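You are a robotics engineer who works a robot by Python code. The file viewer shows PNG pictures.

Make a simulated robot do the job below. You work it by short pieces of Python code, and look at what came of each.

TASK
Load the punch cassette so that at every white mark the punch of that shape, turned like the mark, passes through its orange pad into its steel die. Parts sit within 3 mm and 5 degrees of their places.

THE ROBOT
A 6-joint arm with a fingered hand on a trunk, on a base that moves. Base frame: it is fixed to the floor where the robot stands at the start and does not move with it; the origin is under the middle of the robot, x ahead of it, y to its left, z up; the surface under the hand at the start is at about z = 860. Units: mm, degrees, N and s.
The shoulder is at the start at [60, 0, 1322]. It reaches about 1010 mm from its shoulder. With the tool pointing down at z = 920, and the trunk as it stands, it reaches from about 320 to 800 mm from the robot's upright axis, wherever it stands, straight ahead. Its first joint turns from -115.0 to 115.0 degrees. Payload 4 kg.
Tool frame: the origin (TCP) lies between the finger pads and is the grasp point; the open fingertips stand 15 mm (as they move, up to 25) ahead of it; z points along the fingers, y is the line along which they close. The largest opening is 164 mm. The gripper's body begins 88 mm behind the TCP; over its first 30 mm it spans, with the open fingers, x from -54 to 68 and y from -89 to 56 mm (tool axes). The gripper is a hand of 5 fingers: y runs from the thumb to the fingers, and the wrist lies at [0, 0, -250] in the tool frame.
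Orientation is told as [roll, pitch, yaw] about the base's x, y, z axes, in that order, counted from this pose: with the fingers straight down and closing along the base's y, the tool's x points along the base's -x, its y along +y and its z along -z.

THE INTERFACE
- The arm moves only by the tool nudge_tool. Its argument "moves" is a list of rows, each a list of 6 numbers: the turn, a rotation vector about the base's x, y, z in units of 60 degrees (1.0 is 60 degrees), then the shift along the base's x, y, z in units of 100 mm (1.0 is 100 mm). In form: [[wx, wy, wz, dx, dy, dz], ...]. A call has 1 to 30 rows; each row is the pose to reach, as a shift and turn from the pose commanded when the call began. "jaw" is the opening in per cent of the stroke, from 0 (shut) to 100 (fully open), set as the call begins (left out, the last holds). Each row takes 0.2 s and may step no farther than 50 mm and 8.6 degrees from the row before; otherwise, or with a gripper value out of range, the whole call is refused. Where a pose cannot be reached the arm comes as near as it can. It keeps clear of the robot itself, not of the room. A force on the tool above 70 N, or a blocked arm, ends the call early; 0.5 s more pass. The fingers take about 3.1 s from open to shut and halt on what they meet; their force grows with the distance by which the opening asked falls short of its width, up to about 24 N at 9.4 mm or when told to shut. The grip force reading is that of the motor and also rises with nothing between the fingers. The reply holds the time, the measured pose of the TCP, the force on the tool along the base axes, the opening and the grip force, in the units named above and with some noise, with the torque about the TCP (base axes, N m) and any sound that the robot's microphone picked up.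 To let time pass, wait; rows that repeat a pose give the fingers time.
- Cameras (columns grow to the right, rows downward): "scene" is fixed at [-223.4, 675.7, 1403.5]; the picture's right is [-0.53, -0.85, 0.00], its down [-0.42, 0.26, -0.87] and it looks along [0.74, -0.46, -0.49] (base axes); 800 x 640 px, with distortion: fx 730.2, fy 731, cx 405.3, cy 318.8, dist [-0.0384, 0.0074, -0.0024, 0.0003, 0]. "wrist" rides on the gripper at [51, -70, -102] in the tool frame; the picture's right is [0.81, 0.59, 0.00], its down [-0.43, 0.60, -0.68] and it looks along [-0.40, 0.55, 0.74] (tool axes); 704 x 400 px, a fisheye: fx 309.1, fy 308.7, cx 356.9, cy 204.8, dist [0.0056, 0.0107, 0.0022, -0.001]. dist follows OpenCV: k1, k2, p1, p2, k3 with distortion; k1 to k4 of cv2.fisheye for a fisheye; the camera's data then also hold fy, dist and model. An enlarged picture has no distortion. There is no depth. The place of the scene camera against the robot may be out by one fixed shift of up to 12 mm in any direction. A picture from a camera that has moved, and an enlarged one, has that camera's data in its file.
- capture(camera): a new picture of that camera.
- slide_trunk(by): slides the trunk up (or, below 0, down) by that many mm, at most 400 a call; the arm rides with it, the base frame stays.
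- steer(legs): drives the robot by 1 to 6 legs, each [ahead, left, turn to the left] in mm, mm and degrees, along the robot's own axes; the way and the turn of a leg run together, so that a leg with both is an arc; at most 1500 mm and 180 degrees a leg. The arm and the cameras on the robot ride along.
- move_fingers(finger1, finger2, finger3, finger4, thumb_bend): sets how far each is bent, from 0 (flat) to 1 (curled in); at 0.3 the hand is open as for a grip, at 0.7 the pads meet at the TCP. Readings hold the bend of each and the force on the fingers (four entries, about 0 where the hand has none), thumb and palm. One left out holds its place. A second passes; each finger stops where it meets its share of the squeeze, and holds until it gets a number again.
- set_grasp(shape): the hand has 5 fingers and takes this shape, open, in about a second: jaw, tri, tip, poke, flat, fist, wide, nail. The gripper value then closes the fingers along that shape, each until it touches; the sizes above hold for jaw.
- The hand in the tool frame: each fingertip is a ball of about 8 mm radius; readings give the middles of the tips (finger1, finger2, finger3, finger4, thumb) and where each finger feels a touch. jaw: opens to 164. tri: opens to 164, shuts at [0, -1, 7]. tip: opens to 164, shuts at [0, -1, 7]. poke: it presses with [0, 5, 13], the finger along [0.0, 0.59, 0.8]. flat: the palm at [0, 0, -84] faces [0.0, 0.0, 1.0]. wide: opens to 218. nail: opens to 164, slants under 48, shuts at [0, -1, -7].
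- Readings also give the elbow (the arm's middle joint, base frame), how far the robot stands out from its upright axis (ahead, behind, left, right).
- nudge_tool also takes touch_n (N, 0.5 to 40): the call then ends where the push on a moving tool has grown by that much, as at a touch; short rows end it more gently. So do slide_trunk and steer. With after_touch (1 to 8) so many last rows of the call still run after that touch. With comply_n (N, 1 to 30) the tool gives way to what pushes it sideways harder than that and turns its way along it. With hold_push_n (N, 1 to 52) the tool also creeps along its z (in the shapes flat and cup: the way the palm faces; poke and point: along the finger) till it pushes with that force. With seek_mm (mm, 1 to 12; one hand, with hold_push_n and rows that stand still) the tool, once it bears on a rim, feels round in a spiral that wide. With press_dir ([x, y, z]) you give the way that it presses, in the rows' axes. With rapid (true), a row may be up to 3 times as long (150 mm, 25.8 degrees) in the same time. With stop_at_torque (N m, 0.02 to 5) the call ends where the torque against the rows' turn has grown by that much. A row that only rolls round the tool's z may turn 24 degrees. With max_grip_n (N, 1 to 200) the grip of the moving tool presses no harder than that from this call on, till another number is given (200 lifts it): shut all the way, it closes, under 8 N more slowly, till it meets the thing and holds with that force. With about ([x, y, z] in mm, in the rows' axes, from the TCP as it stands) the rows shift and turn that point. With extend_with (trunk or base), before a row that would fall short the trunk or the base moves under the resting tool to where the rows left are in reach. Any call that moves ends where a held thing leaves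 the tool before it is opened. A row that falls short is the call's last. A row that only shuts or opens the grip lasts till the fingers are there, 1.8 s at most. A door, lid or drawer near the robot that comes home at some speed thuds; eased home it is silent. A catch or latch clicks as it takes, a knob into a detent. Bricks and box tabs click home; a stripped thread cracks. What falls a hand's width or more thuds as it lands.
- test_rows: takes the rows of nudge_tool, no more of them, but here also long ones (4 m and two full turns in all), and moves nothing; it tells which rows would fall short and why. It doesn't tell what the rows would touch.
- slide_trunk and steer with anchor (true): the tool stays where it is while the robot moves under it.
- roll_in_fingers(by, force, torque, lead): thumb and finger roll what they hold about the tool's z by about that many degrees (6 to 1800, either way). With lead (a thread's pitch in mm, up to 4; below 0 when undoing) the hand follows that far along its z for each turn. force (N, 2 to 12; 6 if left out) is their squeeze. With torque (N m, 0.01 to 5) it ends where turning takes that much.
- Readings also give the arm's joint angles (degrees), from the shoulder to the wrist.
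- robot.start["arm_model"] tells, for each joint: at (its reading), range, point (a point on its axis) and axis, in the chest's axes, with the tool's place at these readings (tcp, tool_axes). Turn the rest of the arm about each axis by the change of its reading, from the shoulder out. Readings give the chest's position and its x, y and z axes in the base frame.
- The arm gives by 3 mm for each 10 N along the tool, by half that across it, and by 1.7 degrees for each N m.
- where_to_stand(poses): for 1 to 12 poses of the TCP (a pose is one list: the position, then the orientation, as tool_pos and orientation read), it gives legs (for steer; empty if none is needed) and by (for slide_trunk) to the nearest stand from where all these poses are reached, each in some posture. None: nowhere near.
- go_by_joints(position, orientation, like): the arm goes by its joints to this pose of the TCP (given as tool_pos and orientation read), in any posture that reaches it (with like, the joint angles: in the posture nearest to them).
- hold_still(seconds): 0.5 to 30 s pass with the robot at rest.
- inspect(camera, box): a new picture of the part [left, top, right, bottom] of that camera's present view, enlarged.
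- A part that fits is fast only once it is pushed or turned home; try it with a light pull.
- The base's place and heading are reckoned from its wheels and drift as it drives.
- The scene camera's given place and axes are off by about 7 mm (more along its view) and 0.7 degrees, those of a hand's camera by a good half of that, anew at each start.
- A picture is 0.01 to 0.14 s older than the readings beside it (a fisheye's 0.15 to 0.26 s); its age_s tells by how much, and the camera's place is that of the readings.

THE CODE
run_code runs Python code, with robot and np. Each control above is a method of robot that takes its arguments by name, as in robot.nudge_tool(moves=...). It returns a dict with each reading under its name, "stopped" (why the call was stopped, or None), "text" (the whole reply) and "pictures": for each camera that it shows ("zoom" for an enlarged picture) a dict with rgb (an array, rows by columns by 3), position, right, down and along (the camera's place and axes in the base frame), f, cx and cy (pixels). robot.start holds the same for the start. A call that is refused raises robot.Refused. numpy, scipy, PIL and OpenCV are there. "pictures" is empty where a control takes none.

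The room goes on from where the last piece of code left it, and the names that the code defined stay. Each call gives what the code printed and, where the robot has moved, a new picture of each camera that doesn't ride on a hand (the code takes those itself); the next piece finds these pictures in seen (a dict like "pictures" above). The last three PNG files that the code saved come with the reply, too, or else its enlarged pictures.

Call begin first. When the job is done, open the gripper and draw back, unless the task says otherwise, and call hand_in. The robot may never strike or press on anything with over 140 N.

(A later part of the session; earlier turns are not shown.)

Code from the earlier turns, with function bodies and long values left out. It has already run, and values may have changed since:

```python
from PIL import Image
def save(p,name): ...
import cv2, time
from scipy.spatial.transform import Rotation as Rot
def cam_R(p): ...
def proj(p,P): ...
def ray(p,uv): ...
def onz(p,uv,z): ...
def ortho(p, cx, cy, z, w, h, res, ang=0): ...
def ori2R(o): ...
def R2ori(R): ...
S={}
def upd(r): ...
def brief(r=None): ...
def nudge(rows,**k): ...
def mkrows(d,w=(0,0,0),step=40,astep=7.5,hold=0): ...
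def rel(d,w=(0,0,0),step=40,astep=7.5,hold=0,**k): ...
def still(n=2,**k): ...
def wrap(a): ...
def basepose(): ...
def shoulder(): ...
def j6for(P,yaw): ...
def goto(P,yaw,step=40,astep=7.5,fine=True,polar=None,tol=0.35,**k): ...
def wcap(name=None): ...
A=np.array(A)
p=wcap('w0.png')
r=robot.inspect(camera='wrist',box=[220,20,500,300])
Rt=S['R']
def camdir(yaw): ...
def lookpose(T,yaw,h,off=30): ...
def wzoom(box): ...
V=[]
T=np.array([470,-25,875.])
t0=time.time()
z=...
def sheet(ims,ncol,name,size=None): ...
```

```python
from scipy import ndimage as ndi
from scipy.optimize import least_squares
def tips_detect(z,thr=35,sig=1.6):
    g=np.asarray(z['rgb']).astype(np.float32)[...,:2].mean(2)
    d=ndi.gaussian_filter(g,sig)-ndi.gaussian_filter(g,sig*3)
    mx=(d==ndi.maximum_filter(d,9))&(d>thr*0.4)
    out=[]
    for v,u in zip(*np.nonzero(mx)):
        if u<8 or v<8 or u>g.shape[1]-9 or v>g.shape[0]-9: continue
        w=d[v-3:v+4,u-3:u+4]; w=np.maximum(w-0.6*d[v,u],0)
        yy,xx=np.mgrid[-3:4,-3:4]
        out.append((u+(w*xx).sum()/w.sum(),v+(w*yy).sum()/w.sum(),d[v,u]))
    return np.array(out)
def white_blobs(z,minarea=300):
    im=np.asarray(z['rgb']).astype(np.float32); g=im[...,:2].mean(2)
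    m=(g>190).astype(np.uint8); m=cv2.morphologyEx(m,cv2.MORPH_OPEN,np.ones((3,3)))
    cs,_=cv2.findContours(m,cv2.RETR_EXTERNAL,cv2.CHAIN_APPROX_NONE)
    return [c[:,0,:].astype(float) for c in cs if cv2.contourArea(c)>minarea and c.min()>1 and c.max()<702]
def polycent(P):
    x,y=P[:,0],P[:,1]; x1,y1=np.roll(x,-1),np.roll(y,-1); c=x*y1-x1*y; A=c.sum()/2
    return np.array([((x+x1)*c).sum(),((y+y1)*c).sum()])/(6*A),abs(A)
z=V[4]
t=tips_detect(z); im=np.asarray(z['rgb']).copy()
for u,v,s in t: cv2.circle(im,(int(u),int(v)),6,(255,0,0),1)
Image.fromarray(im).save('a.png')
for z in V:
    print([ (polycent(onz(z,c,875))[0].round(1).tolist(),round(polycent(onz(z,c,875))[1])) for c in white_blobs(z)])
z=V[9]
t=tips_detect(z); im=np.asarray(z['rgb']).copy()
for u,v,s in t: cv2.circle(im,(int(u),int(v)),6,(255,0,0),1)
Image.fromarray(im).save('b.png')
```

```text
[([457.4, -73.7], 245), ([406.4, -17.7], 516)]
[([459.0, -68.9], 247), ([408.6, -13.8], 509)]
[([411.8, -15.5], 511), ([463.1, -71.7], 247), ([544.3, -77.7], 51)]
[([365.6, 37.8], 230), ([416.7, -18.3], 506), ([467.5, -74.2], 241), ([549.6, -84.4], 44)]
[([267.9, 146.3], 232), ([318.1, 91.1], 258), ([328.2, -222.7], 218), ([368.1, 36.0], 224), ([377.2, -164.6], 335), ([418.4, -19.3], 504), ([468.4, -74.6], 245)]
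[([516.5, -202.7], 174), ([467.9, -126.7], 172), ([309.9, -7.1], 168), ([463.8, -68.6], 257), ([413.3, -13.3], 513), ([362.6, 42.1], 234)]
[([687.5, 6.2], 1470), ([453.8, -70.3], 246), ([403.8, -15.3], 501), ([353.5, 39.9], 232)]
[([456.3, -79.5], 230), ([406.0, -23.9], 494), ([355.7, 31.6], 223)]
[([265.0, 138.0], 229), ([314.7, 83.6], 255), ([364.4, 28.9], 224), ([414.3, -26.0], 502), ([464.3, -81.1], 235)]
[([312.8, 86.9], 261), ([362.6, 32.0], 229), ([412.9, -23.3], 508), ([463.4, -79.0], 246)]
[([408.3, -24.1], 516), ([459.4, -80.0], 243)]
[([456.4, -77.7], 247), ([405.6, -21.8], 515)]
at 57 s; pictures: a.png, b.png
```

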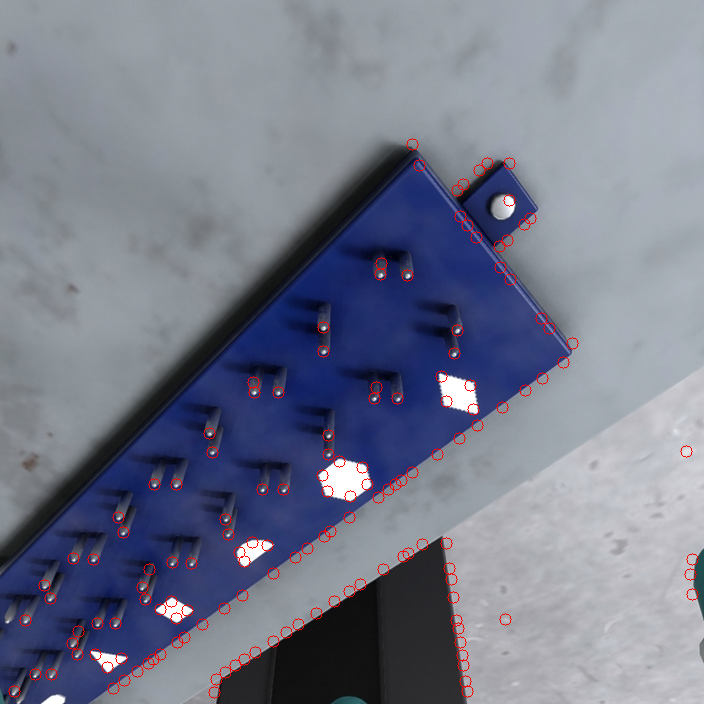

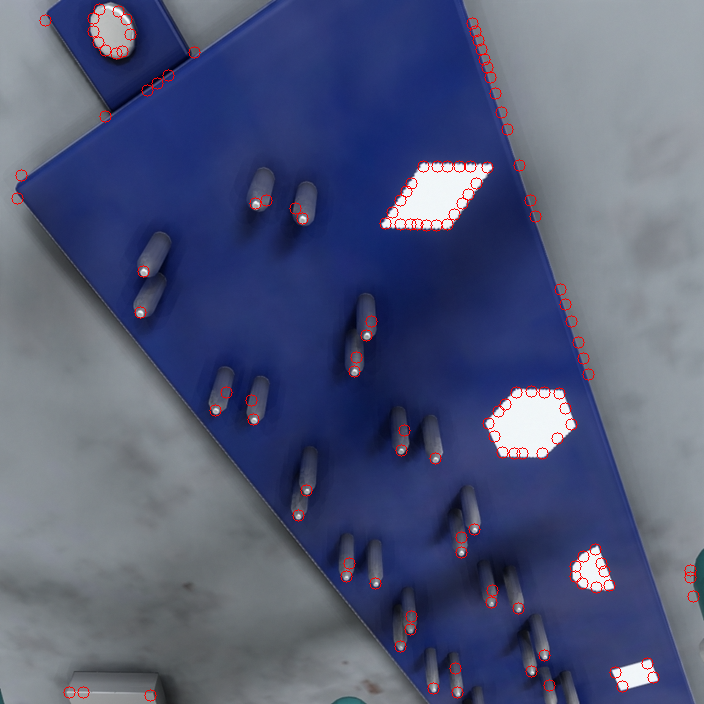

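```python
NAMES=['round','oblong','tri','square','half','hex','diamond']
def Rz(a): 
    a=np.radians(a); return np.array([[np.cos(a),-np.sin(a),0],[np.sin(a),np.cos(a),0],[0,0,1.]])
# mount correction: true cam pose = given pose * (dR,dt) in camera axes
def corr(z,m):
    Rc=cam_R(z); U,_,Vt=np.linalg.svd(Rc); Rc=U@Vt
    q=dict(z); Rn=Rot.from_rotvec(np.radians(m[3:6])).as_matrix()@Rc
    q['position']=np.asarray(z['position'],float)+Rc.T@m[:3]; q['right'],q['down'],q['along']=Rn
    return q
m0=np.array([410,-19.]); dirv=np.array([50.3,-55.4])/74.8
obs=[]
for i,z in enumerate(V):
    for c in white_blobs(z):
        ce,ar=polycent(onz(z,c,875))
        k=int(round((ce-m0)@dirv/75))
        if np.linalg.norm(ce-(m0+k*75*dirv))<14 and ar>200:
            obs.append((i,5+k,proj(z,[*ce,875])))
print(len(obs))
def res(x):
    m=x[:6]; out=[]
    Z=[corr(z,m) for z in V]
    for i,k,uv in obs:
        P=np.array([x[6],x[7],x[8]])+Rz(x[9])@np.array([(k-5)*x[10],x[11] if k==4 else (x[12] if k==2 else 0),0])
        out+=list(proj(Z[i],P)-uv)
    return np.r_[out,m[:3]/3,m[3:]/0.3]
x0=np.r_[np.zeros(6),410,-19,875,-47.8,75,0,0]
s=least_squares(res,x0); print(s.x.round(2)); e=s.fun[:-6].reshape(-1,2); print(np.sqrt((e**2).mean()))
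for o,ee in zip(obs,e): print(o[0],o[1],ee.round(1),end='; ')
xm=s.x
```

```text
36
[ 1.6300e+00  6.3000e-01  4.0200e+00  8.1000e-01  0.0000e+00  7.0000e-02
  4.1081e+02 -1.9700e+01  8.7554e+02 -4.7680e+01  7.4920e+01  9.0000e-02
 -3.8000e-01]
1.7127399470245297
0 6 [-0.6 -3.2]; 0 5 [-1.6 -2.6]; 1 6 [2.  2.9]; 1 5 [1.3 3.3]; 2 5 [ 0.9 -3.2]; 2 6 [-0.5 -2.6]; 3 4 [ 1. -1.]; 3 5 [-0.2  1.7]; 3 6 [-1.4  4.3]; 4 2 [-0.7 -1.5]; 4 3 [-1.6 -0.9]; 4 4 [-1.9 -0.4]; 4 5 [-1.9  0.6]; 4 6 [-1.6  0.9]; 5 6 [-2.  0.]; 5 5 [-2.3  0. ]; 5 4 [-2.6 -0.2]; 6 6 [1.2 3. ]; 6 5 [1.  3.5]; 6 4 [1.2 3.5]; 7 6 [ 0.8 -0.5]; 7 5 [ 1.7 -1. ]; 7 4 [ 3.5 -1.3]; 8 2 [ 1.2 -0.4]; 8 3 [0.9 0.1]; 8 4 [0.7 0.5]; 8 5 [0.8 0.5]; 8 6 [0.2 0.2]; 9 3 [ 0.5 -1.8]; 9 4 [ 0.2 -1.7]; 9 5 [ 0.4 -1.9]; 9 6 [-0.3 -3.1]; 10 5 [-1.5  0.8]; 10 6 [-1.6  0.2]; 11 6 [0.7 0.7]; 11 5 [1.3 0.8];
at 57 s; pictures: none, as the robot has not moved
```

```python
MNT=xm[:6].copy()
# show tips rectified at guess height in cassette frame
def cas2w(c,q):  # c=(x,y,z,ang) origin at hex mark on plate; q local (a along to diamond, b away from robot, h)
    return np.asarray(q,float)@Rz(c[3]).T+np.array(c[:3])
def w2cas(c,P): return (np.asarray(P,float)-np.array(c[:3]))@Rz(c[3])
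CAS=np.array([xm[6],xm[7],xm[8],xm[9]])
# triangulate: find the height where tips of different views agree
TT=[tips_detect(z,30) for z in V]
Z=[corr(z,MNT) for z in V]
best=[]
from scipy.spatial import cKDTree
for h in np.arange(15,35,1.):
    pts=[w2cas(CAS,onz(z,t[:,:2],CAS[2]+h))[:,:2] for z,t in zip(Z,TT)]
    pts=[p[(p[:,1]>18)&(p[:,1]<80)&(p[:,0]>-40)&(p[:,0]<102)] for p in pts]
    allp=np.vstack(pts); tr=cKDTree(allp); n=np.array([len(l) for l in tr.query_ball_point(allp,1.0)])
    best.append((h,n.sum()))
print(best)
h=max(best,key=lambda b:b[1])[0]
pts=[w2cas(CAS,onz(z,t[:,:2],CAS[2]+h))[:,:2] for z,t in zip(Z,TT)]
allp=np.vstack([p[(p[:,1]>12)&(p[:,1]<80)&(p[:,0]>-40)&(p[:,0]<102)] for p in pts]); tr=cKDTree(allp); n=np.array([len(l) for l in tr.query_ball_point(allp,1.3)])
cl=[]
for i in np.argsort(-n):
    if n[i]<6: break
    if all(np.linalg.norm(allp[i]-c)>3 for c in cl): cl.append(allp[tr.query_ball_point(allp[i],1.3)].mean(0))
print(h,np.array(sorted(cl,key=lambda c:c[0])).round(1))
```

```text
[(np.float64(15.0), np.int64(624)), (np.float64(16.0), np.int64(717)), (np.float64(17.0), np.int64(716)), (np.float64(18.0), np.int64(824)), (np.float64(19.0), np.int64(1072)), (np.float64(20.0), np.int64(994)), (np.float64(21.0), np.int64(740)), (np.float64(22.0), np.int64(563)), (np.float64(23.0), np.int64(513)), (np.float64(24.0), np.int64(525)), (np.float64(25.0), np.int64(547)), (np.float64(26.0), np.int64(564)), (np.float64(27.0), np.int64(559)), (np.float64(28.0), np.int64(538)), (np.float64(29.0), np.int64(553)), (np.float64(30.0), np.int64(556)), (np.float64(31.0), np.int64(567)), (np.float64(32.0), np.int64(566)), (np.float64(33.0), np.int64(550)), (np.float64(34.0), np.int64(544))]
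19.0 [[-22.8  34.8]
 [-22.7  66.2]
 [-15.4  27.1]
 [-15.3  73.6]
 [ 15.9  73.9]
 [ 16.   27.2]
 [ 23.5  66.3]
 [ 23.6  34.8]
 [ 52.   34.7]
 [ 52.2  66.3]
 [ 59.6  27.3]
 [ 60.1  73.8]
 [ 91.7  73.8]
 [ 91.8  27.3]
 [ 98.8  34.9]
 [ 99.   66.4]]
at 57 s; pictures: none, as the robot has not moved
```

```python
def pins_local(G,k):
    pitch,b0,pa,pb,h=G[:5]
    return np.array([[(k-5)*pitch+sx*a,b0+sy*b,h] for a,b in((pa,pb),(pb,pa)) for sx in(-1,1) for sy in(-1,1)])
G=np.array([75,50.5,15.7,23.3,19.4])
pobs=[]
for i,(z,t) in enumerate(zip(Z,TT)):
    # shift by mark residual first
    for k in range(3,7):
        for j,P in enumerate(cas2w(CAS,pins_local(G,k))):
            uv=proj(z,P)
            if uv.min()<10 or uv.max()>694: continue
            d=np.linalg.norm(t[:,:2]-uv,axis=1); c=np.nonzero(d<6.5)[0]
            if len(c): 
                b=c[np.argmax(t[c,2])]; pobs.append((i,k,j,t[b,:2]))
print(len(pobs))
def res2(x,ret=False):
    m=x[:6]; C=x[6:10]; G=x[10:15]; D=x[15:].reshape(-1,6)
    Zs=[]
    for z,d in zip(V,D):
        q=corr(z,m); q['position']=q['position']+d[:3]
        Rn=cam_R(q)@Rot.from_rotvec(np.radians(d[3:])).as_matrix().T; q['right'],q['down'],q['along']=Rn; Zs.append(q)
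    if ret: return Zs
    out=[]
    for i,k,uv in obs:
        out+=list(proj(Zs[i],cas2w(C,[(k-5)*G[0],0,0]))-uv)
    PL={k:cas2w(C,pins_local(G,k)) for k in range(7)}
    for i,k,j,uv in pobs: out+=list(proj(Zs[i],PL[k][j])-uv)
    return np.r_[np.array(out)/0.5,m[:3]/3,m[3:]/0.3,(D[:,:3]/0.5).ravel(),(D[:,3:]/0.1).ravel()]
x0=np.r_[MNT,CAS,G,np.zeros(6*len(V))]
s=least_squares(res2,x0,loss='soft_l1'); x=s.x
np.set_printoptions(suppress=True,precision=2,linewidth=160)
print(x[:6],x[6:10],x[10:15]); n=2*(len(obs)+len(pobs)); print('px',np.median(np.abs(s.fun[:n]))*0.5, np.sqrt(np.mean(s.fun[:n]**2))*0.5)
print(x[15:].reshape(-1,6))
Zs=res2(x,True)
print('cam in tool by tool reading')
A=np.array([np.r_[z['tR'].T@(q['position']-z['tp']), Rot.from_matrix(cam_R(q)@z['tR']@(cam_R(Zs[0])@V[0]['tR']).T).as_rotvec(degrees=True)] for z,q in zip(V,Zs)]); print(A, A.mean(0),A.std(0))
```

```text
258
[ 0.96  4.34  3.8   0.51 -0.02 -0.33] [411.86 -19.58 880.15 -47.99] [73.96 49.81 15.5  22.9  19.14]
px 0.10921334450259224 0.24239935432722642
[[-0.44  0.56 -0.51  0.02  0.07  0.  ]
 [ 0.98  0.12  1.43 -0.02 -0.    0.01]
 [ 0.11 -0.05 -1.21  0.02 -0.08  0.  ]
 [-1.17 -0.   -0.07 -0.05 -0.05 -0.02]
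 [-0.44  0.35  0.43  0.11  0.   -0.05]
 [-0.87 -0.13 -0.56  0.03  0.11  0.08]
 [ 1.38 -0.27  0.81 -0.08 -0.07 -0.01]
 [-0.06  0.1   0.11  0.04 -0.02  0.13]
 [ 0.15 -0.2   0.17  0.1   0.03  0.  ]
 [ 0.55 -1.32 -0.14  0.04  0.04  0.03]
 [ 0.16 -0.14 -0.69 -0.02  0.05 -0.16]
 [-0.08  0.4   0.37  0.03  0.04 -0.05]]
cam in tool by tool reading
[[  47.97  -63.6  -101.74    0.      0.      0.  ]
 [  50.21  -64.38 -100.63   -0.04    0.15   -0.11]
 [  49.53  -65.05 -101.65   -0.1    -0.06   -0.18]
 [  48.83  -67.26 -103.48    0.02   -0.04    0.01]
 [  50.27  -66.67 -101.66    0.04    0.02    0.16]
 [  49.49  -65.01 -102.03   -0.09   -0.12    0.07]
 [  49.31  -63.25 -101.66   -0.07    0.06    0.07]
 [  47.88  -64.83 -101.2    -0.09   -0.14    0.05]
 [  48.77  -64.77 -103.32    0.03    0.12    0.13]
 [  47.42  -65.47 -102.71   -0.13    0.12    0.02]
 [  46.83  -64.68 -101.91   -0.05    0.      0.08]
 [  47.72  -64.3  -101.96   -0.26   -0.     -0.  ]] [  48.69  -64.94 -102.     -0.06    0.01    0.02] [1.07 1.09 0.79 0.08 0.09 0.09]
at 57 s; pictures: none, as the robot has not moved
```

```python
yaws=[-100,-145,-190,-235,-235,-170,-100,-30,50,50,0,-50]
Cs=[V[0]['cmd'].copy()]; Rs=[ori2R([0,0,yaws[0]])]
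for i in range(1,len(V)):
    Cs.append(Cs[-1]+V[i]['cmd']-V[i-1]['tp']); Rs.append(ori2R([0,0,yaws[i]])@V[i-1]['tR'].T@Rs[-1])
Rct0=cam_R(Zs[0])@V[0]['tR']
def fitsrc(Ps,Rs_,name):
    def f(x):
        out=[]
        for P,R,q in zip(Ps,Rs_,Zs):
            out+=list(x[6]*(q['position']-CAS[:3])+CAS[:3]-(P+R@x[:3]+x[3:6]))
        return np.array(out)
    s=least_squares(f,np.r_[50,-65,-102,0,0,0,1]); e=s.fun.reshape(-1,3)
    A=np.array([Rot.from_matrix(cam_R(q)@R@Rct0.T).as_rotvec(degrees=True) for R,q in zip(Rs_,Zs)])
    print(name,s.x,'scale',round(s.x[6],4),'res',e.std(0),'rot',A.std(0)); return e
e1=fitsrc(Cs,Rs,'cmd')
e2=fitsrc([z['tp'] for z in V],[z['tR'] for z in V],'read')
Rn=np.array([[0.8083,0.5886,0],[-0.4333,0.5954,-0.6766],[-0.3984,0.5468,0.7364]])
e3=fitsrc([z['position'] for z in V],[np.linalg.inv(cam_R(z))@Rn for z in V],'cam')
print(np.hstack([e1,e2,e3]))
print([z['rd']['chest position'] for z in V])
print([z['rd']['robot x, y, heading'] for z in V])
```

```text
cmd [  48.42  -65.09 -103.49    1.78   -1.41   -0.93    1.  ] scale 0.9984 res [0.51 0.64 0.49] rot [0.16 0.12 0.22]
read [  48.53  -64.85 -149.04    1.13    0.12  -47.38    1.  ] scale 0.9985 res [0.67 0.44 0.79] rot [0.08 0.09 0.09]
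cam [-2.57  5.29  3.79  0.03 -0.05  3.99  1.  ] scale 1.0002 res [0.68 0.46 0.69] rot [0.06 0.06 0.07]
[[ 0.2   0.77  0.78 -0.06 -0.9  -0.19 -0.55  0.59 -0.53]
 [-0.84 -0.07 -0.47  0.09  0.21 -1.31  0.91  0.23  1.41]
 [-0.62 -0.2   0.15 -0.23 -0.21 -0.28  0.06  0.09 -1.24]
 [ 0.    0.43 -0.48  0.62  0.83  1.54 -1.12  0.13 -0.09]
 [ 0.93 -0.97  0.56  1.08 -0.47 -0.42 -0.4   0.46  0.43]
 [-0.25 -0.6  -0.25 -0.38  0.26 -0.05 -0.95 -0.02 -0.56]
 [ 0.17  0.99 -0.81  0.78  0.01 -0.42  1.26 -0.21  0.81]
 [ 0.08  0.12  0.06 -0.72 -0.16 -0.88 -0.07  0.04  0.11]
 [-0.47 -0.46 -0.31 -1.51  0.11  1.24  0.21 -0.21  0.17]
 [ 0.69  0.97 -0.27 -0.08  0.6   0.77  0.6  -1.3  -0.16]
 [-0.37 -0.17  0.26  0.48 -0.08 -0.02  0.18 -0.15 -0.71]
 [ 0.47 -0.82  0.77 -0.07 -0.2   0.03 -0.14  0.36  0.35]]
[[1.6, 0.4, 1321.0], [1.7, 0.5, 1321.0], [1.7, 0.5, 1321.0], [1.7, 0.4, 1321.0], [1.7, 0.4, 1321.0], [1.5, 0.7, 1321.0], [1.2, 0.5, 1322.3], [1.1, 0.7, 1321.6], [1.5, 0.2, 1321.3], [1.6, 0.5, 1321.3], [1.6, 0.5, 1321.3], [1.6, 0.6, 1321.3]]
[[-0.9, -3.4, -0.3], [-0.9, -3.4, -0.3], [-0.9, -3.4, -0.3], [-0.9, -3.4, -0.3], [-0.9, -3.4, -0.3], [-0.9, -3.4, -0.3], [-0.9, -3.4, -0.3], [-0.9, -3.4, -0.3], [-0.9, -3.4, -0.3], [-0.9, -3.4, -0.3], [-0.9, -3.4, -0.3], [-0.9, -3.4, -0.3]]
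at 57 s; pictures: none, as the robot has not moved
```

```python
MNT=x[:6].copy(); CAS=x[6:10].copy(); G=x[10:15].copy()
pct=np.mean([z['tR'].T@(q['position']-z['tp']) for z,q in zip(V,Zs)],0)
Rct=Rot.from_matrix([cam_R(q)@z['tR'] for z,q in zip(V,Zs)]).mean().as_matrix()
print(pct,Rct)
def fix(z):
    a=corr(z,MNT); q=dict(z)
    q['position']=(a['position']+z['tp']+z['tR']@pct)/2
    R=Rot.from_matrix([cam_R(a),Rct@z['tR'].T]).mean(weights=[0.6,0.4]).as_matrix()
    q['right'],q['down'],q['along']=R
    return q
def toolcam(z):
    q=dict(z); q['position']=pct.copy(); q['right'],q['down'],q['along']=Rct; return q
FISH={k:p[k] for k in('f','fy','cx','cy','dist','model')}
def curcam():
    q=dict(FISH); q['position']=S['p']+S['R']@pct; q['right'],q['down'],q['along']=Rct@S['R'].T; return q
def look(P,half=60):
    """zoom of the wrist camera round world point P; half = half size in fisheye px"""
    u,v=proj(curcam(),P); u=np.clip(u,half,704-half); v=np.clip(v,half,400-half)
    return fix(wzoom([u-half,v-half,u+half,v+half]))
def wfull():
    q=dict(wcap()); q['tp']=S['p'].copy(); q['tR']=S['R'].copy(); return fix(q)
goto([470,20,1000],-50,fine=False)
T=np.array([530,200,870.])
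goto(lookpose(T,-20,230),-20,fine=False); upd(robot.hold_still(seconds=0.5))
pf=wfull(); save(pf,'w0.png')
z=look(T,100); save(z,'z1.png')
Image.fromarray(ortho(z,530,200,872,160,160,0.25)).save('o.png')
```

```text
[  48.69  -64.94 -102.  ] [[ 0.81  0.59 -0.  ]
 [-0.43  0.59 -0.68]
 [-0.4   0.55  0.73]]
at 59 s; pictures: scene, w0.png, z1.png, o.png
```

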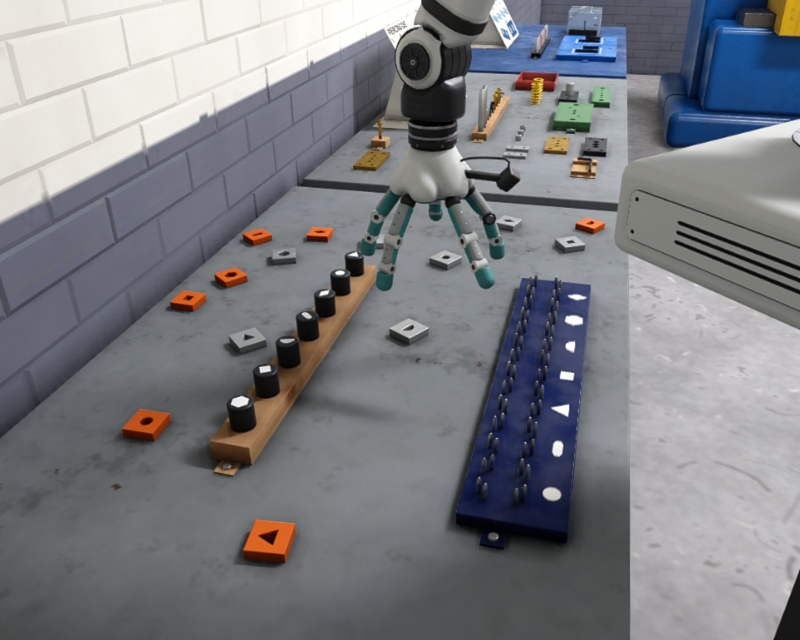

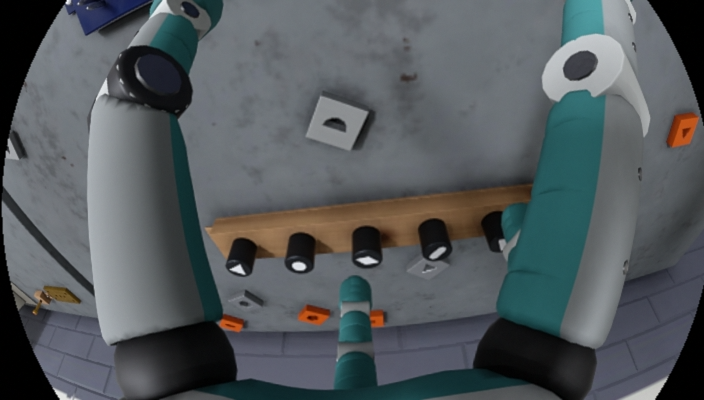

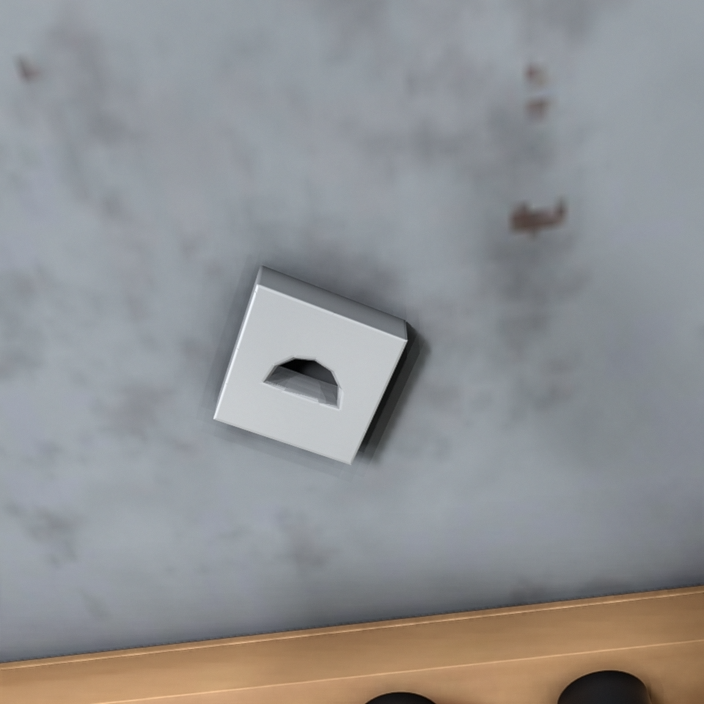

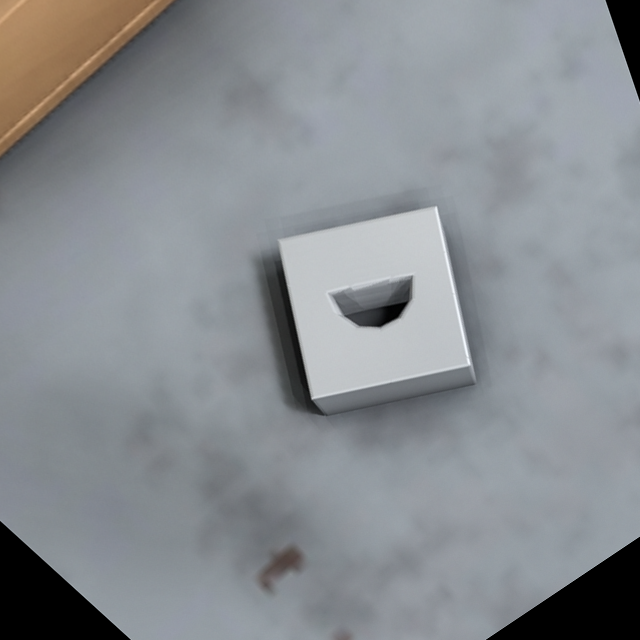

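```python
T=np.array([534,186,872.])
D=[z]
for yaw in(70,-100,-190):
    goto(lookpose(T,yaw,200,35),yaw,fine=False); upd(robot.hold_still(seconds=0.5))
    D.append(look(T,62))
sheet([d['rgb'] for d in D],2,'s.png')
sheet([ortho(d,534,186,872,70,70,0.175) for d in D],4,'o.png')
```

```text
at 72 s; pictures: scene, s.png, o.png
```

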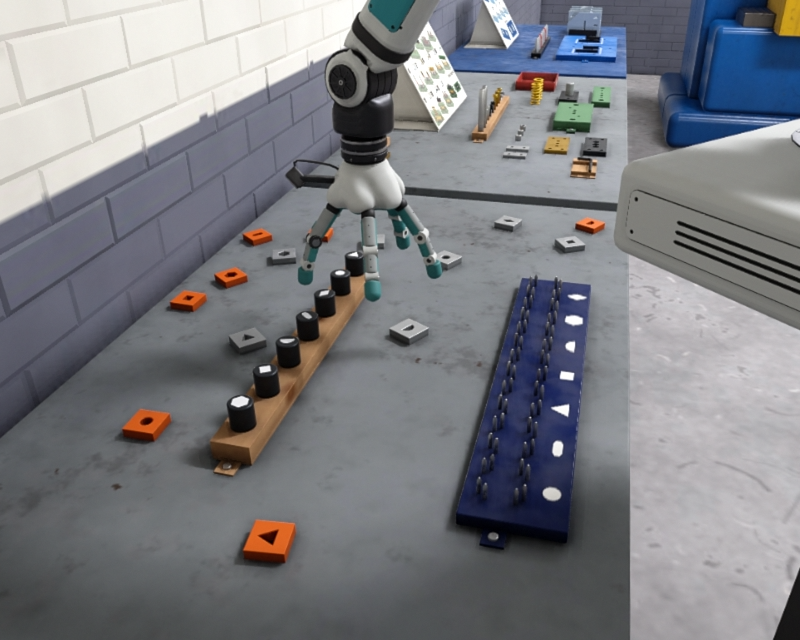

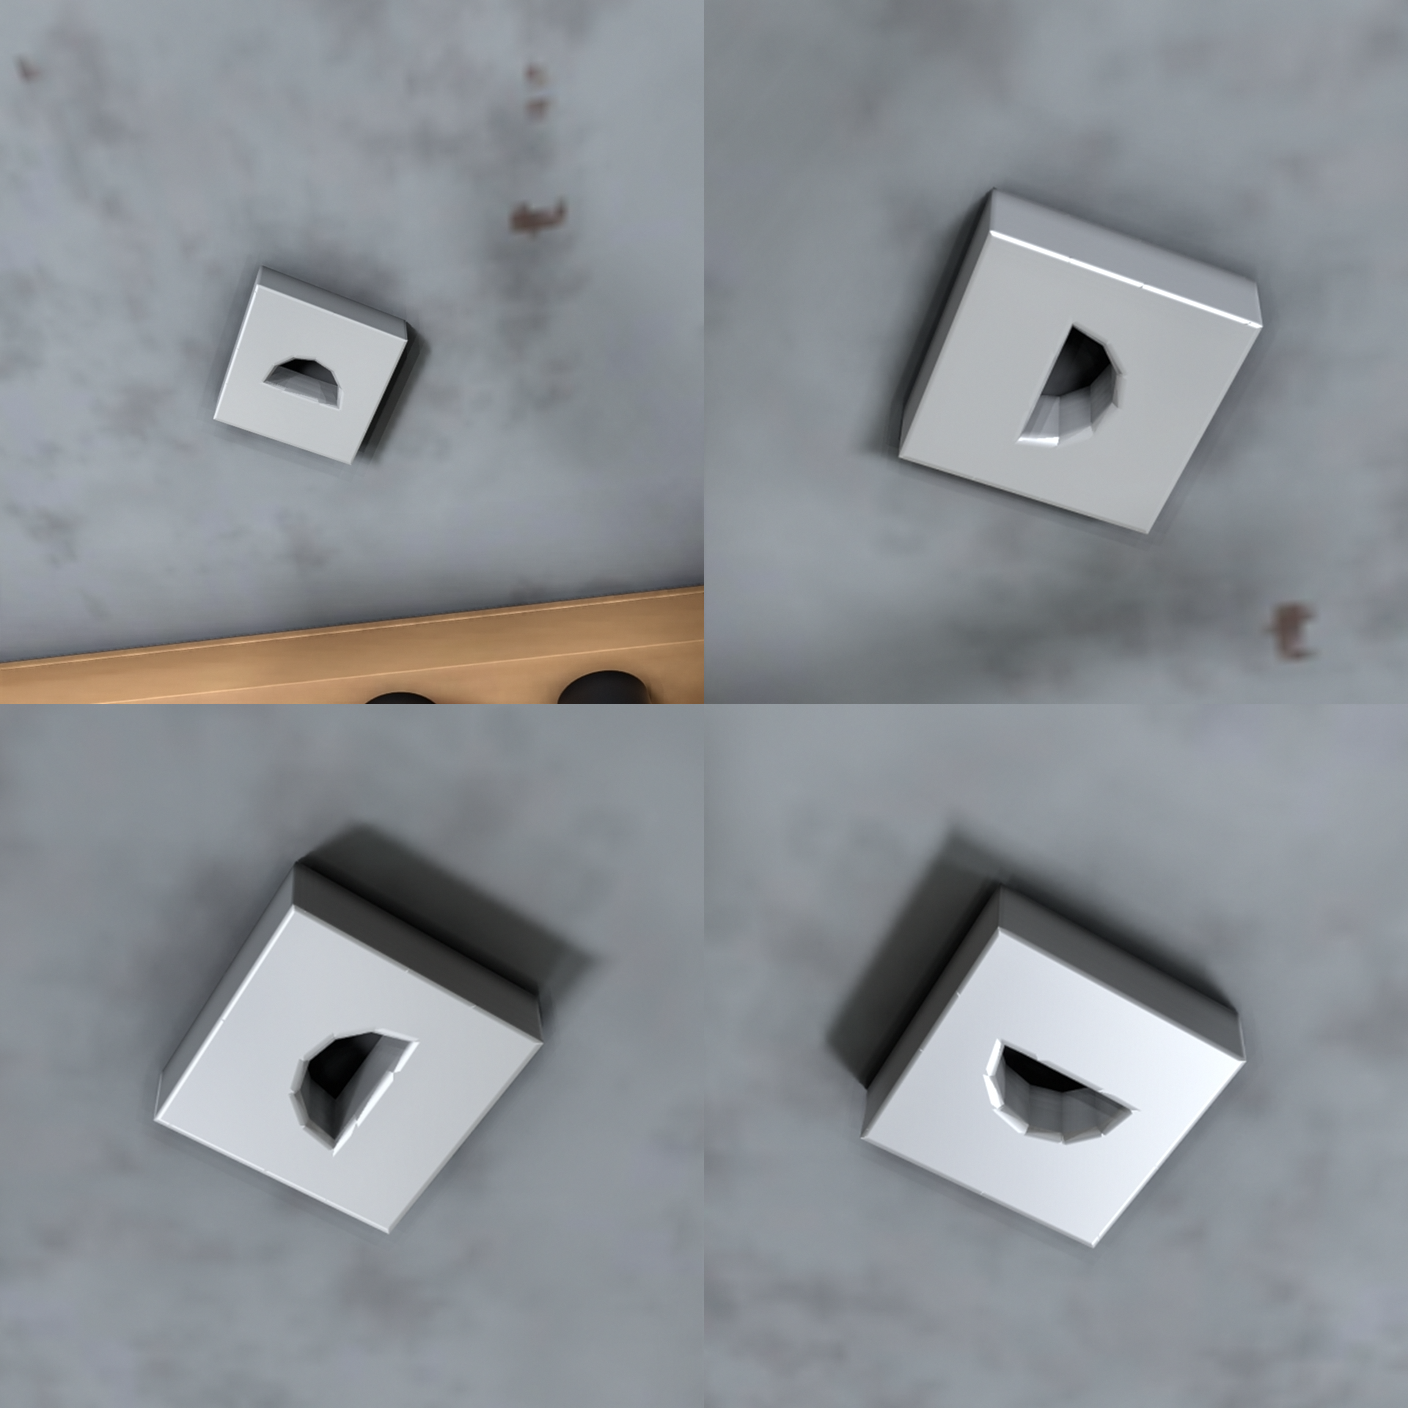

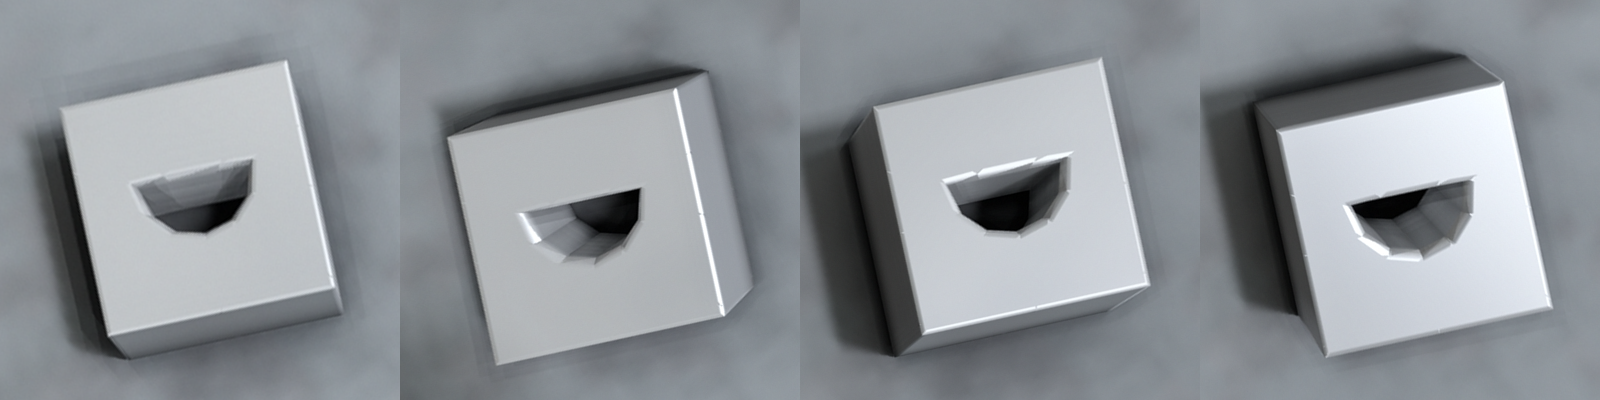

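```python
tops=[[(258,285),(408,339),(352,464),(214,418)],[(286,231),(559,326),(444,534),(195,457)],[(293,201),(543,339),(388,529),(154,414)],[(296,223),(542,357),(390,543),(157,433)]]
bots=[[(262,265),(405,320)],[(290,188),(552,282)],[(296,158),(537,293)],[(297,181),(535,309)]]
def boxc(x,dz=0):
    return np.array([[sx*x[4]/2,sy*x[4]/2,dz] for sx,sy in((1,1),(-1,1),(-1,-1),(1,-1))])@Rz(x[3]).T+x[:3]
def f(x):
    out=[]
    for d,t,b in zip(D,tops,bots):
        for L,dz in((t,0),(b,-x[5])):
            U=proj(d,boxc(x,dz))
            for uv in L: e=U-uv; out+=list(e[np.argmin((e**2).sum(1))])
    return np.array(out)
s=least_squares(f,[533,186,876,12,40,12]); print(s.x,np.std(s.fun))
xd=s.x
Image.fromarray(np.hstack([ortho(d,xd[0],xd[1],xd[2],50,50,0.125,xd[3]) for d in D])).save('o.png')
```

```text
[532.16 185.78 876.56  11.78  39.87  11.64] 3.4340259755515445
at 72 s; pictures: o.png
```

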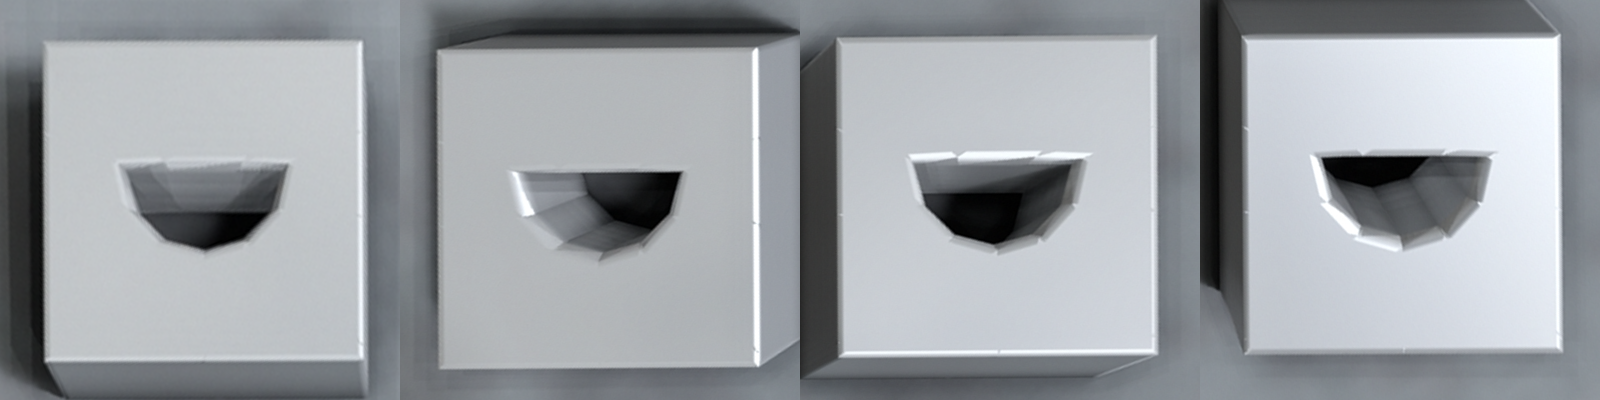

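```python
goto([480,150,1000],-20,fine=False)
def fingers(b):
    k={n:float(v) for n,v in zip(['finger1','finger2','finger3','finger4','thumb_bend'],b) if v is not None}
    return upd(robot.move_fingers(**k))
FK=[]
ims=[]
for b in [0,0.1,0.2,0.3,0.4,0.5,0.55,0.6,0.63,0.66]:
    r=fingers([0,b,0,b,0]); t=np.array(r['fingertips']); FK.append((b,t))
    print(b,r['bend'],t[1],t[3],'r',np.hypot(t[1][0],t[1][1]).round(1),np.hypot(t[3][0],t[3][1]).round(1),r['opening'],r['time'])
    if b==0.6: wcap('w0.png'); print(r['text'])
fingers([0,0,0,0,0])
for b in [0.7,0.8,0.9,1.0]:
    r=fingers([0,0,b,0,0]); r=fingers([0,0,b,0,0]); t=np.array(r['fingertips']); print(b,r['bend'],t[2],r['time'])
wcap('w1.png')
r=robot.inspect(camera='scene',box=[330,130,530,330]); save(r['pictures']['zoom'],'z1.png')
```

```text
0 [0.0, 0.11, 0.11, 0.0, 0.0] [66.2 91.1 -6.8] [-113.7  -37.1  -10.2] r 112.6 119.6 125.0 78.6
0.1 [0.0, 0.1, 0.01, 0.0, 0.0] [66.9 93.  -8.9] [-113.7  -37.1  -10.2] r 114.6 119.6 125.1 79.5
0.2 [0.0, 0.19, 0.01, 0.17, 0.0] [62.2 84.   0.1] [-100.7  -32.7   -2.6] r 104.5 105.9 125.1 80.8
0.3 [0.0, 0.3, 0.01, 0.3, 0.0] [52.3 72.6  5. ] [-86.4 -28.    6.3] r 89.5 90.8 125.1 81.7
0.4 [0.0, 0.37, 0.01, 0.37, 0.0] [45.4 62.7  7.1] [-70.4 -22.8   7. ] r 77.4 74.0 125.1 83.0
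0.5 [0.0, 0.5, 0.01, 0.49, 0.07] [29.  39.6  7.3] [-46.9 -16.3   6.7] r 49.1 49.7 125.0 83.9
0.55 [0.0, 0.55, 0.01, 0.55, 0.0] [23.  30.9  7.2] [-37.2 -12.1   6.7] r 38.5 39.1 125.1 84.8
0.6 [0.0, 0.6, 0.01, 0.6, 0.0] [16.9 22.7  5.7] [-27.6  -8.4   5.9] r 28.3 28.8 125.1 85.7
time: 85.7
tool_pos: [479.9, 150.8, 999.9]
orientation: [-0.2, 0.2, -20.4]
ft_force: [0.3, 1.1, 0.7]
mean force: [0.11, -0.14, -0.01]
moment: [0.02, -0.02, 0.01]
opening: 125.1
grasp_force: 0.0
shape: fingers
bend: [0.0, 0.6, 0.01, 0.6, 0.0]
finger forces: [0.0, 0.1, 0.0, 0.1, 0.0, 0.1]
fingertips: [[113.1, -37.0, -10.8], [16.9, 22.7, 5.7], [-69.6, 95.3, -11.1], [-27.6, -8.4, 5.9], [0.2, -119.3, -12.5]]
joint angles: [-19.6, 33.6, 0.0, 119.5, 0.0, 27.1, -50.1]
elbow: [271.6, 76.2, 1594.2]
trunk travel left (down, up): [-850.0, 140.0]
robot x, y, heading: [-0.9, -3.4, -0.3]
stands out: [591.0, 308.0, 308.0, 308.0]
chest position: [2.1, 0.8, 1322.0]
chest axes: [[1.0, 0.0, -0.0014], [0.0, 1.0, -0.0015], [0.0014, 0.0015, 1.0]]
0.63 [0.0, 0.63, 0.01, 0.63, 0.0] [13.4 18.   6.1] [-21.9  -7.1   6. ] r 22.4 23.0 125.1 86.6
0.66 [0.0, 0.66, 0.01, 0.66, 0.0] [ 9.4 12.9  6. ] [-15.7  -4.9   6. ] r 16.0 16.4 125.1 87.5
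0.7 [0.0, 0.0, 0.54, 0.04, 0.0] [-22.2  29.8  13. ] 91.4
0.8 [0.0, 0.0, 0.8, 0.04, 0.0] [ 4.8 -6.  -8.2] 93.5
0.9 [0.0, 0.0, 0.9, 0.04, 0.0] [  9.4 -14.7 -26. ] 95.6
1.0 [0.0, 0.0, 1.0, 0.04, 0.0] [ 13.9 -17.1 -46.2] 97.6
at 98 s; pictures: scene, w0.png, w1.png, z1.png
```

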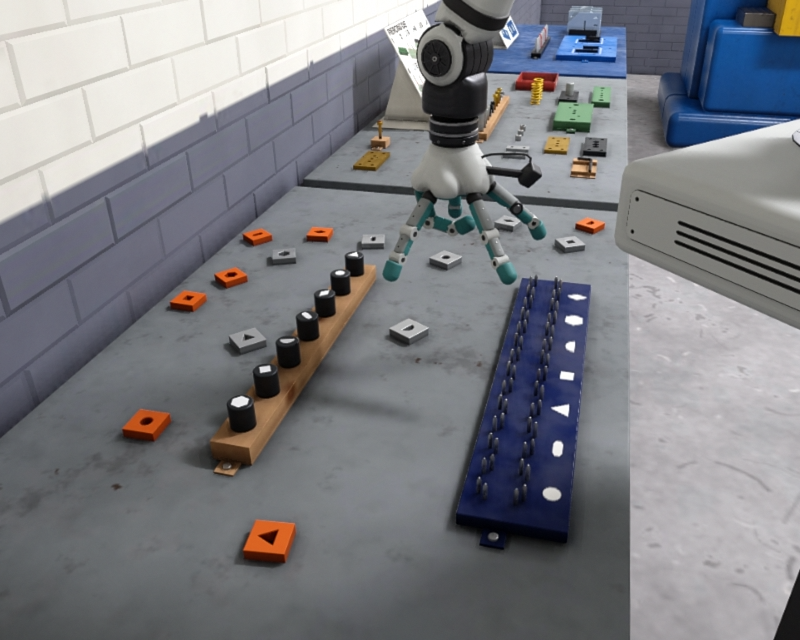

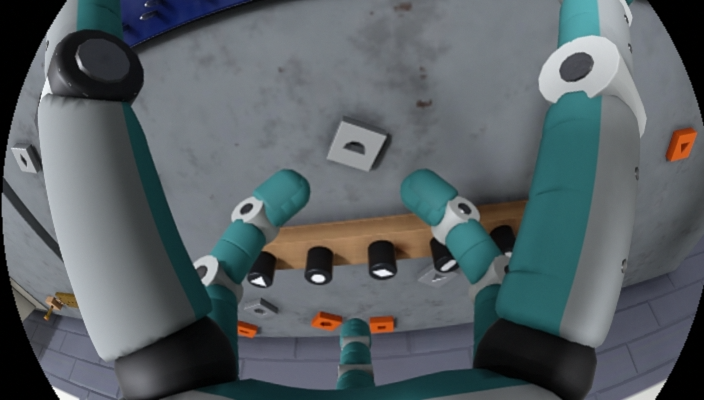

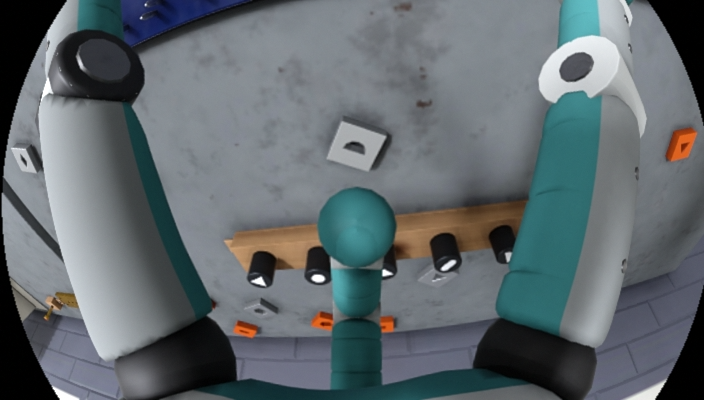

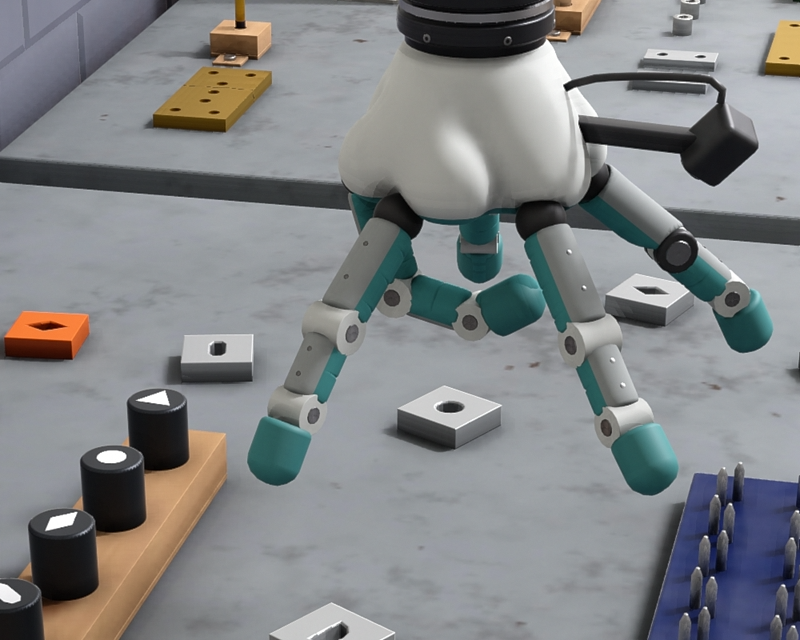

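```python
fingers([0,0.57,0,0.57,0]); fingers([0,0.57,0,0.57,0])
goto([480,100,1150],-20,fine=False)
def szoom(box): return dict(robot.inspect(camera='scene',box=[int(b) for b in box])['pictures']['zoom'])
zs=szoom([430,260,630,560])
def white_blobs2(z,minarea=200,thr=200):
    im=np.asarray(z['rgb']).astype(np.float32); g=im.min(2)
    m=(g>thr).astype(np.uint8); m=cv2.morphologyEx(m,cv2.MORPH_OPEN,np.ones((3,3)))
    cs,_=cv2.findContours(m,cv2.RETR_EXTERNAL,cv2.CHAIN_APPROX_NONE)
    return [c[:,0,:].astype(float) for c in cs if cv2.contourArea(c)>minarea]
bl=[c for c in white_blobs2(zs) if 420<c[:,0].mean()<530]
bl=sorted(bl,key=lambda c:-c[:,1].mean()); print([polycent(c)[0].round(1) for c in bl])
zd=szoom([368,300,448,364]); save(zd,'z1.png')
save(zs,'z2.png')
```

```text
[array([445.2, 496.4]), array([457.3, 399.6]), array([467.7, 316.8]), array([476.5, 245. ]), array([484.3, 182.4]), array([491.2, 127.1]), array([497.4,  78. ])]
at 102 s; pictures: scene, z1.png, z2.png
```

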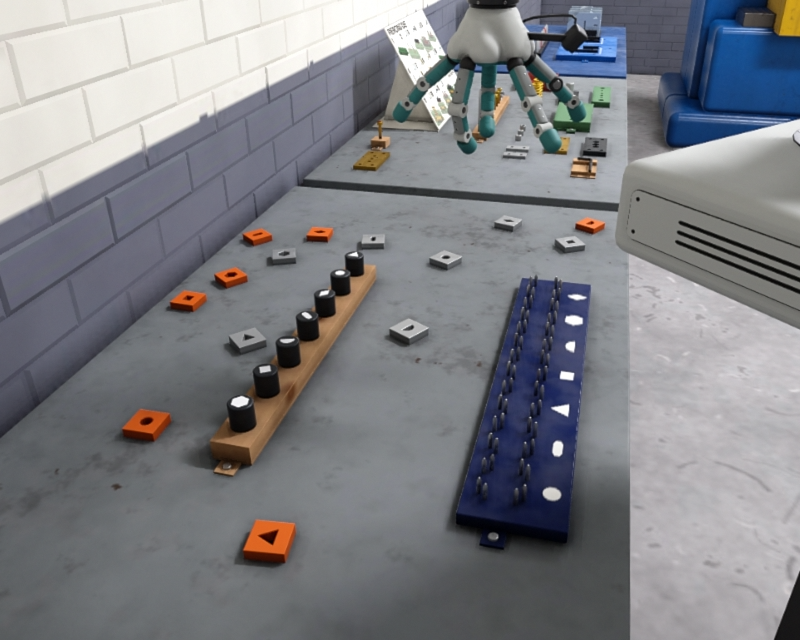

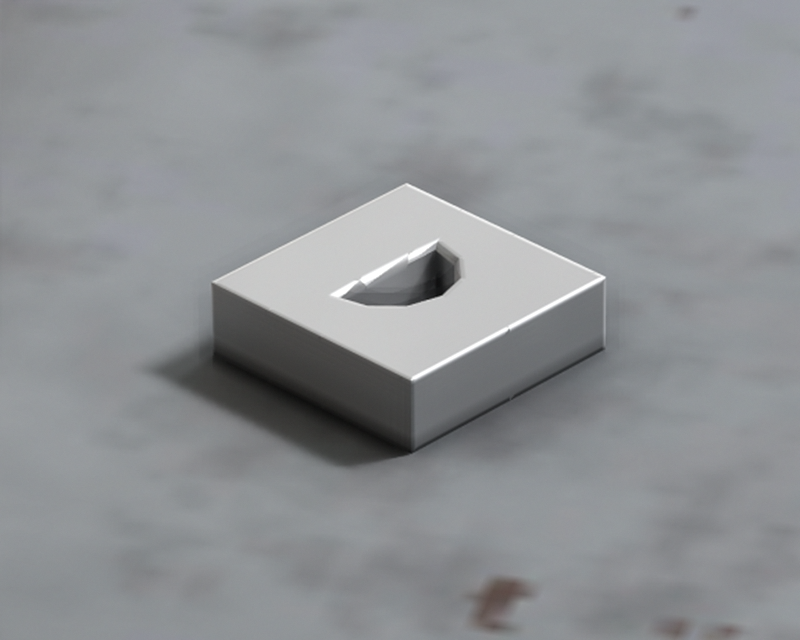

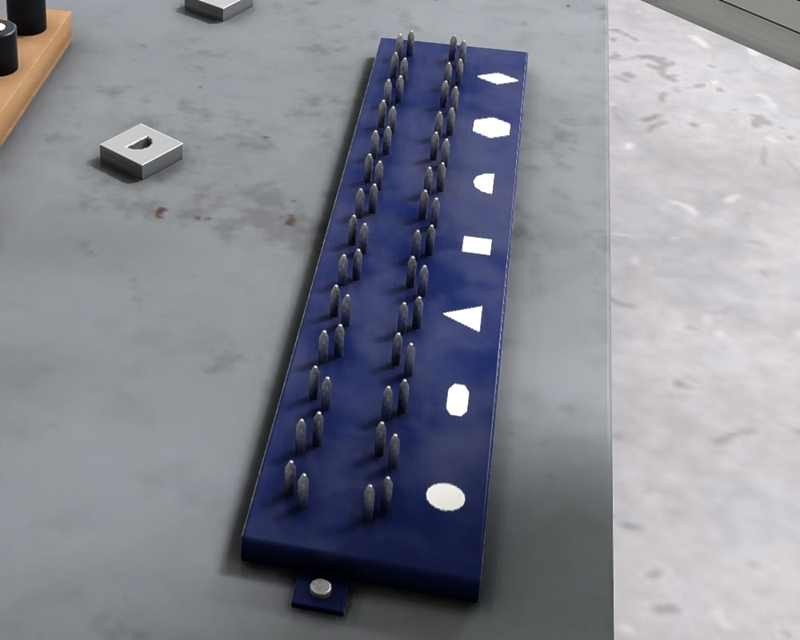

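```python
mk=[polycent(c)[0] for c in bl]
dc=[(407,182),(607,276),(412,380),(211,283)]
def f(m):
    a=corr(zs,m); b=corr(zd,m); out=[]
    for k in range(7): out+=list((proj(a,cas2w(CAS,[(k-5)*G[0],0,0]))-mk[k])/1.0)
    U=proj(b,boxc(xd))
    for uv in dc: e=U-uv; out+=list(e[np.argmin((e**2).sum(1))]/4)
    return np.r_[out,m[:3]/10,m[3:]/0.7]
s=least_squares(f,np.zeros(6)); SMNT=s.x; print(SMNT,s.fun.round(1))
scn=corr(dict(robot.capture(camera='scene')['pictures']['scene']),SMNT)
ZT=864.7
partpx={'pad_oblong':(257,234),'pad_diamond':(320,232),'die_hex':(284,254),'pad_hex':(230,274),'pad_square':(188,297),'die_oblong':(373,239),'die_round':(445,257),'die_diamond':(508,220),'die_square':(570,241),'pad_half':(590,223),'die_half':(408,327),'die_tri':(247,337),'pad_round':(146,421),'pad_tri':(269,537)}
PART={k:onz(scn,uv,ZT+12)[0] for k,uv in partpx.items()}
punpx={'hex':(240,401),'square':(265,369),'half':(287,340),'oblong':(307,315),'diamond':(324,293),'round':(340,273),'tri':(354,255)}
for k,v in PART.items(): print(k,v,w2cas(CAS,v))
for k,uv in punpx.items(): print(k,w2cas(CAS,onz(scn,uv,ZT+55)[0]))
for uv in[(630,630),(628,400),(627,215)]: print('edge',w2cas(CAS,onz(scn,uv,ZT)[0]))
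print('robot',w2cas(CAS,[0,0,0]))
c=cas2w(CAS,[-100,280,0])
Image.fromarray(ortho(scn,c[0],c[1],ZT+12,1200,800,0.8,CAS[3]+90)).save('o.png')
```

```text
[-4.42  5.61  0.82 -0.01 -0.92 -1.18] [-0.1  0.1 -0.1  0.  -0.1 -0.1  0.   0.1  0.  -0.1  0.1 -0.   0.   0.   0.4  0.1 -0.1  0.3 -0.4  0.   0.2 -0.5 -0.4  0.6  0.1 -0.  -1.3 -1.7]
pad_oblong [979.69 227.07 876.7 ] [196.78 586.98  -3.45]
pad_diamond [921.38 126.24 876.7 ] [232.66 476.17  -3.45]
die_hex [868.6  224.03 876.7 ] [124.68 502.4   -3.45]
pad_hex [846.09 332.2  876.7 ] [ 29.25 558.08  -3.45]
pad_square [805.15 417.38 876.7 ] [-61.44 584.67  -3.45]
die_oblong [837.01  62.13 876.7 ] [223.83 370.58  -3.45]
die_round [699.61   0.73 876.7 ] [177.49 227.4   -3.45]
die_diamond [ 769.08 -198.65  876.7 ] [372.13 145.57  -3.45]
die_square [ 628.48 -224.37  876.7 ] [297.14  23.89  -3.45]
pad_half [ 669.3  -316.54  876.7 ] [392.94  -7.47  -3.45]
die_half [534.92 185.51 876.7 ] [-70.03 228.7   -3.45]
die_tri [638.64 388.25 876.7 ] [-151.24  441.46   -3.45]
pad_round [523.19 563.94 876.7 ] [-359.05  473.26   -3.45]
pad_tri [273.42 517.84 876.7 ] [-491.97  256.83   -3.45]
hex [-348.06  350.98   39.55]
square [-280.6   350.83   39.55]
half [-211.21  351.51   39.55]
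oblong [-143.26  350.83   39.55]
diamond [-76.48 351.    39.55]
round [ -8.67 350.38  39.55]
tri [ 58.83 350.39  39.55]
edge [-505.41  -79.43  -15.45]
edge [-161.29  -77.54  -15.45]
edge [483.99 -77.38 -15.45]
robot [-290.2  -292.91 -880.15]
at 102 s; pictures: o.png
```

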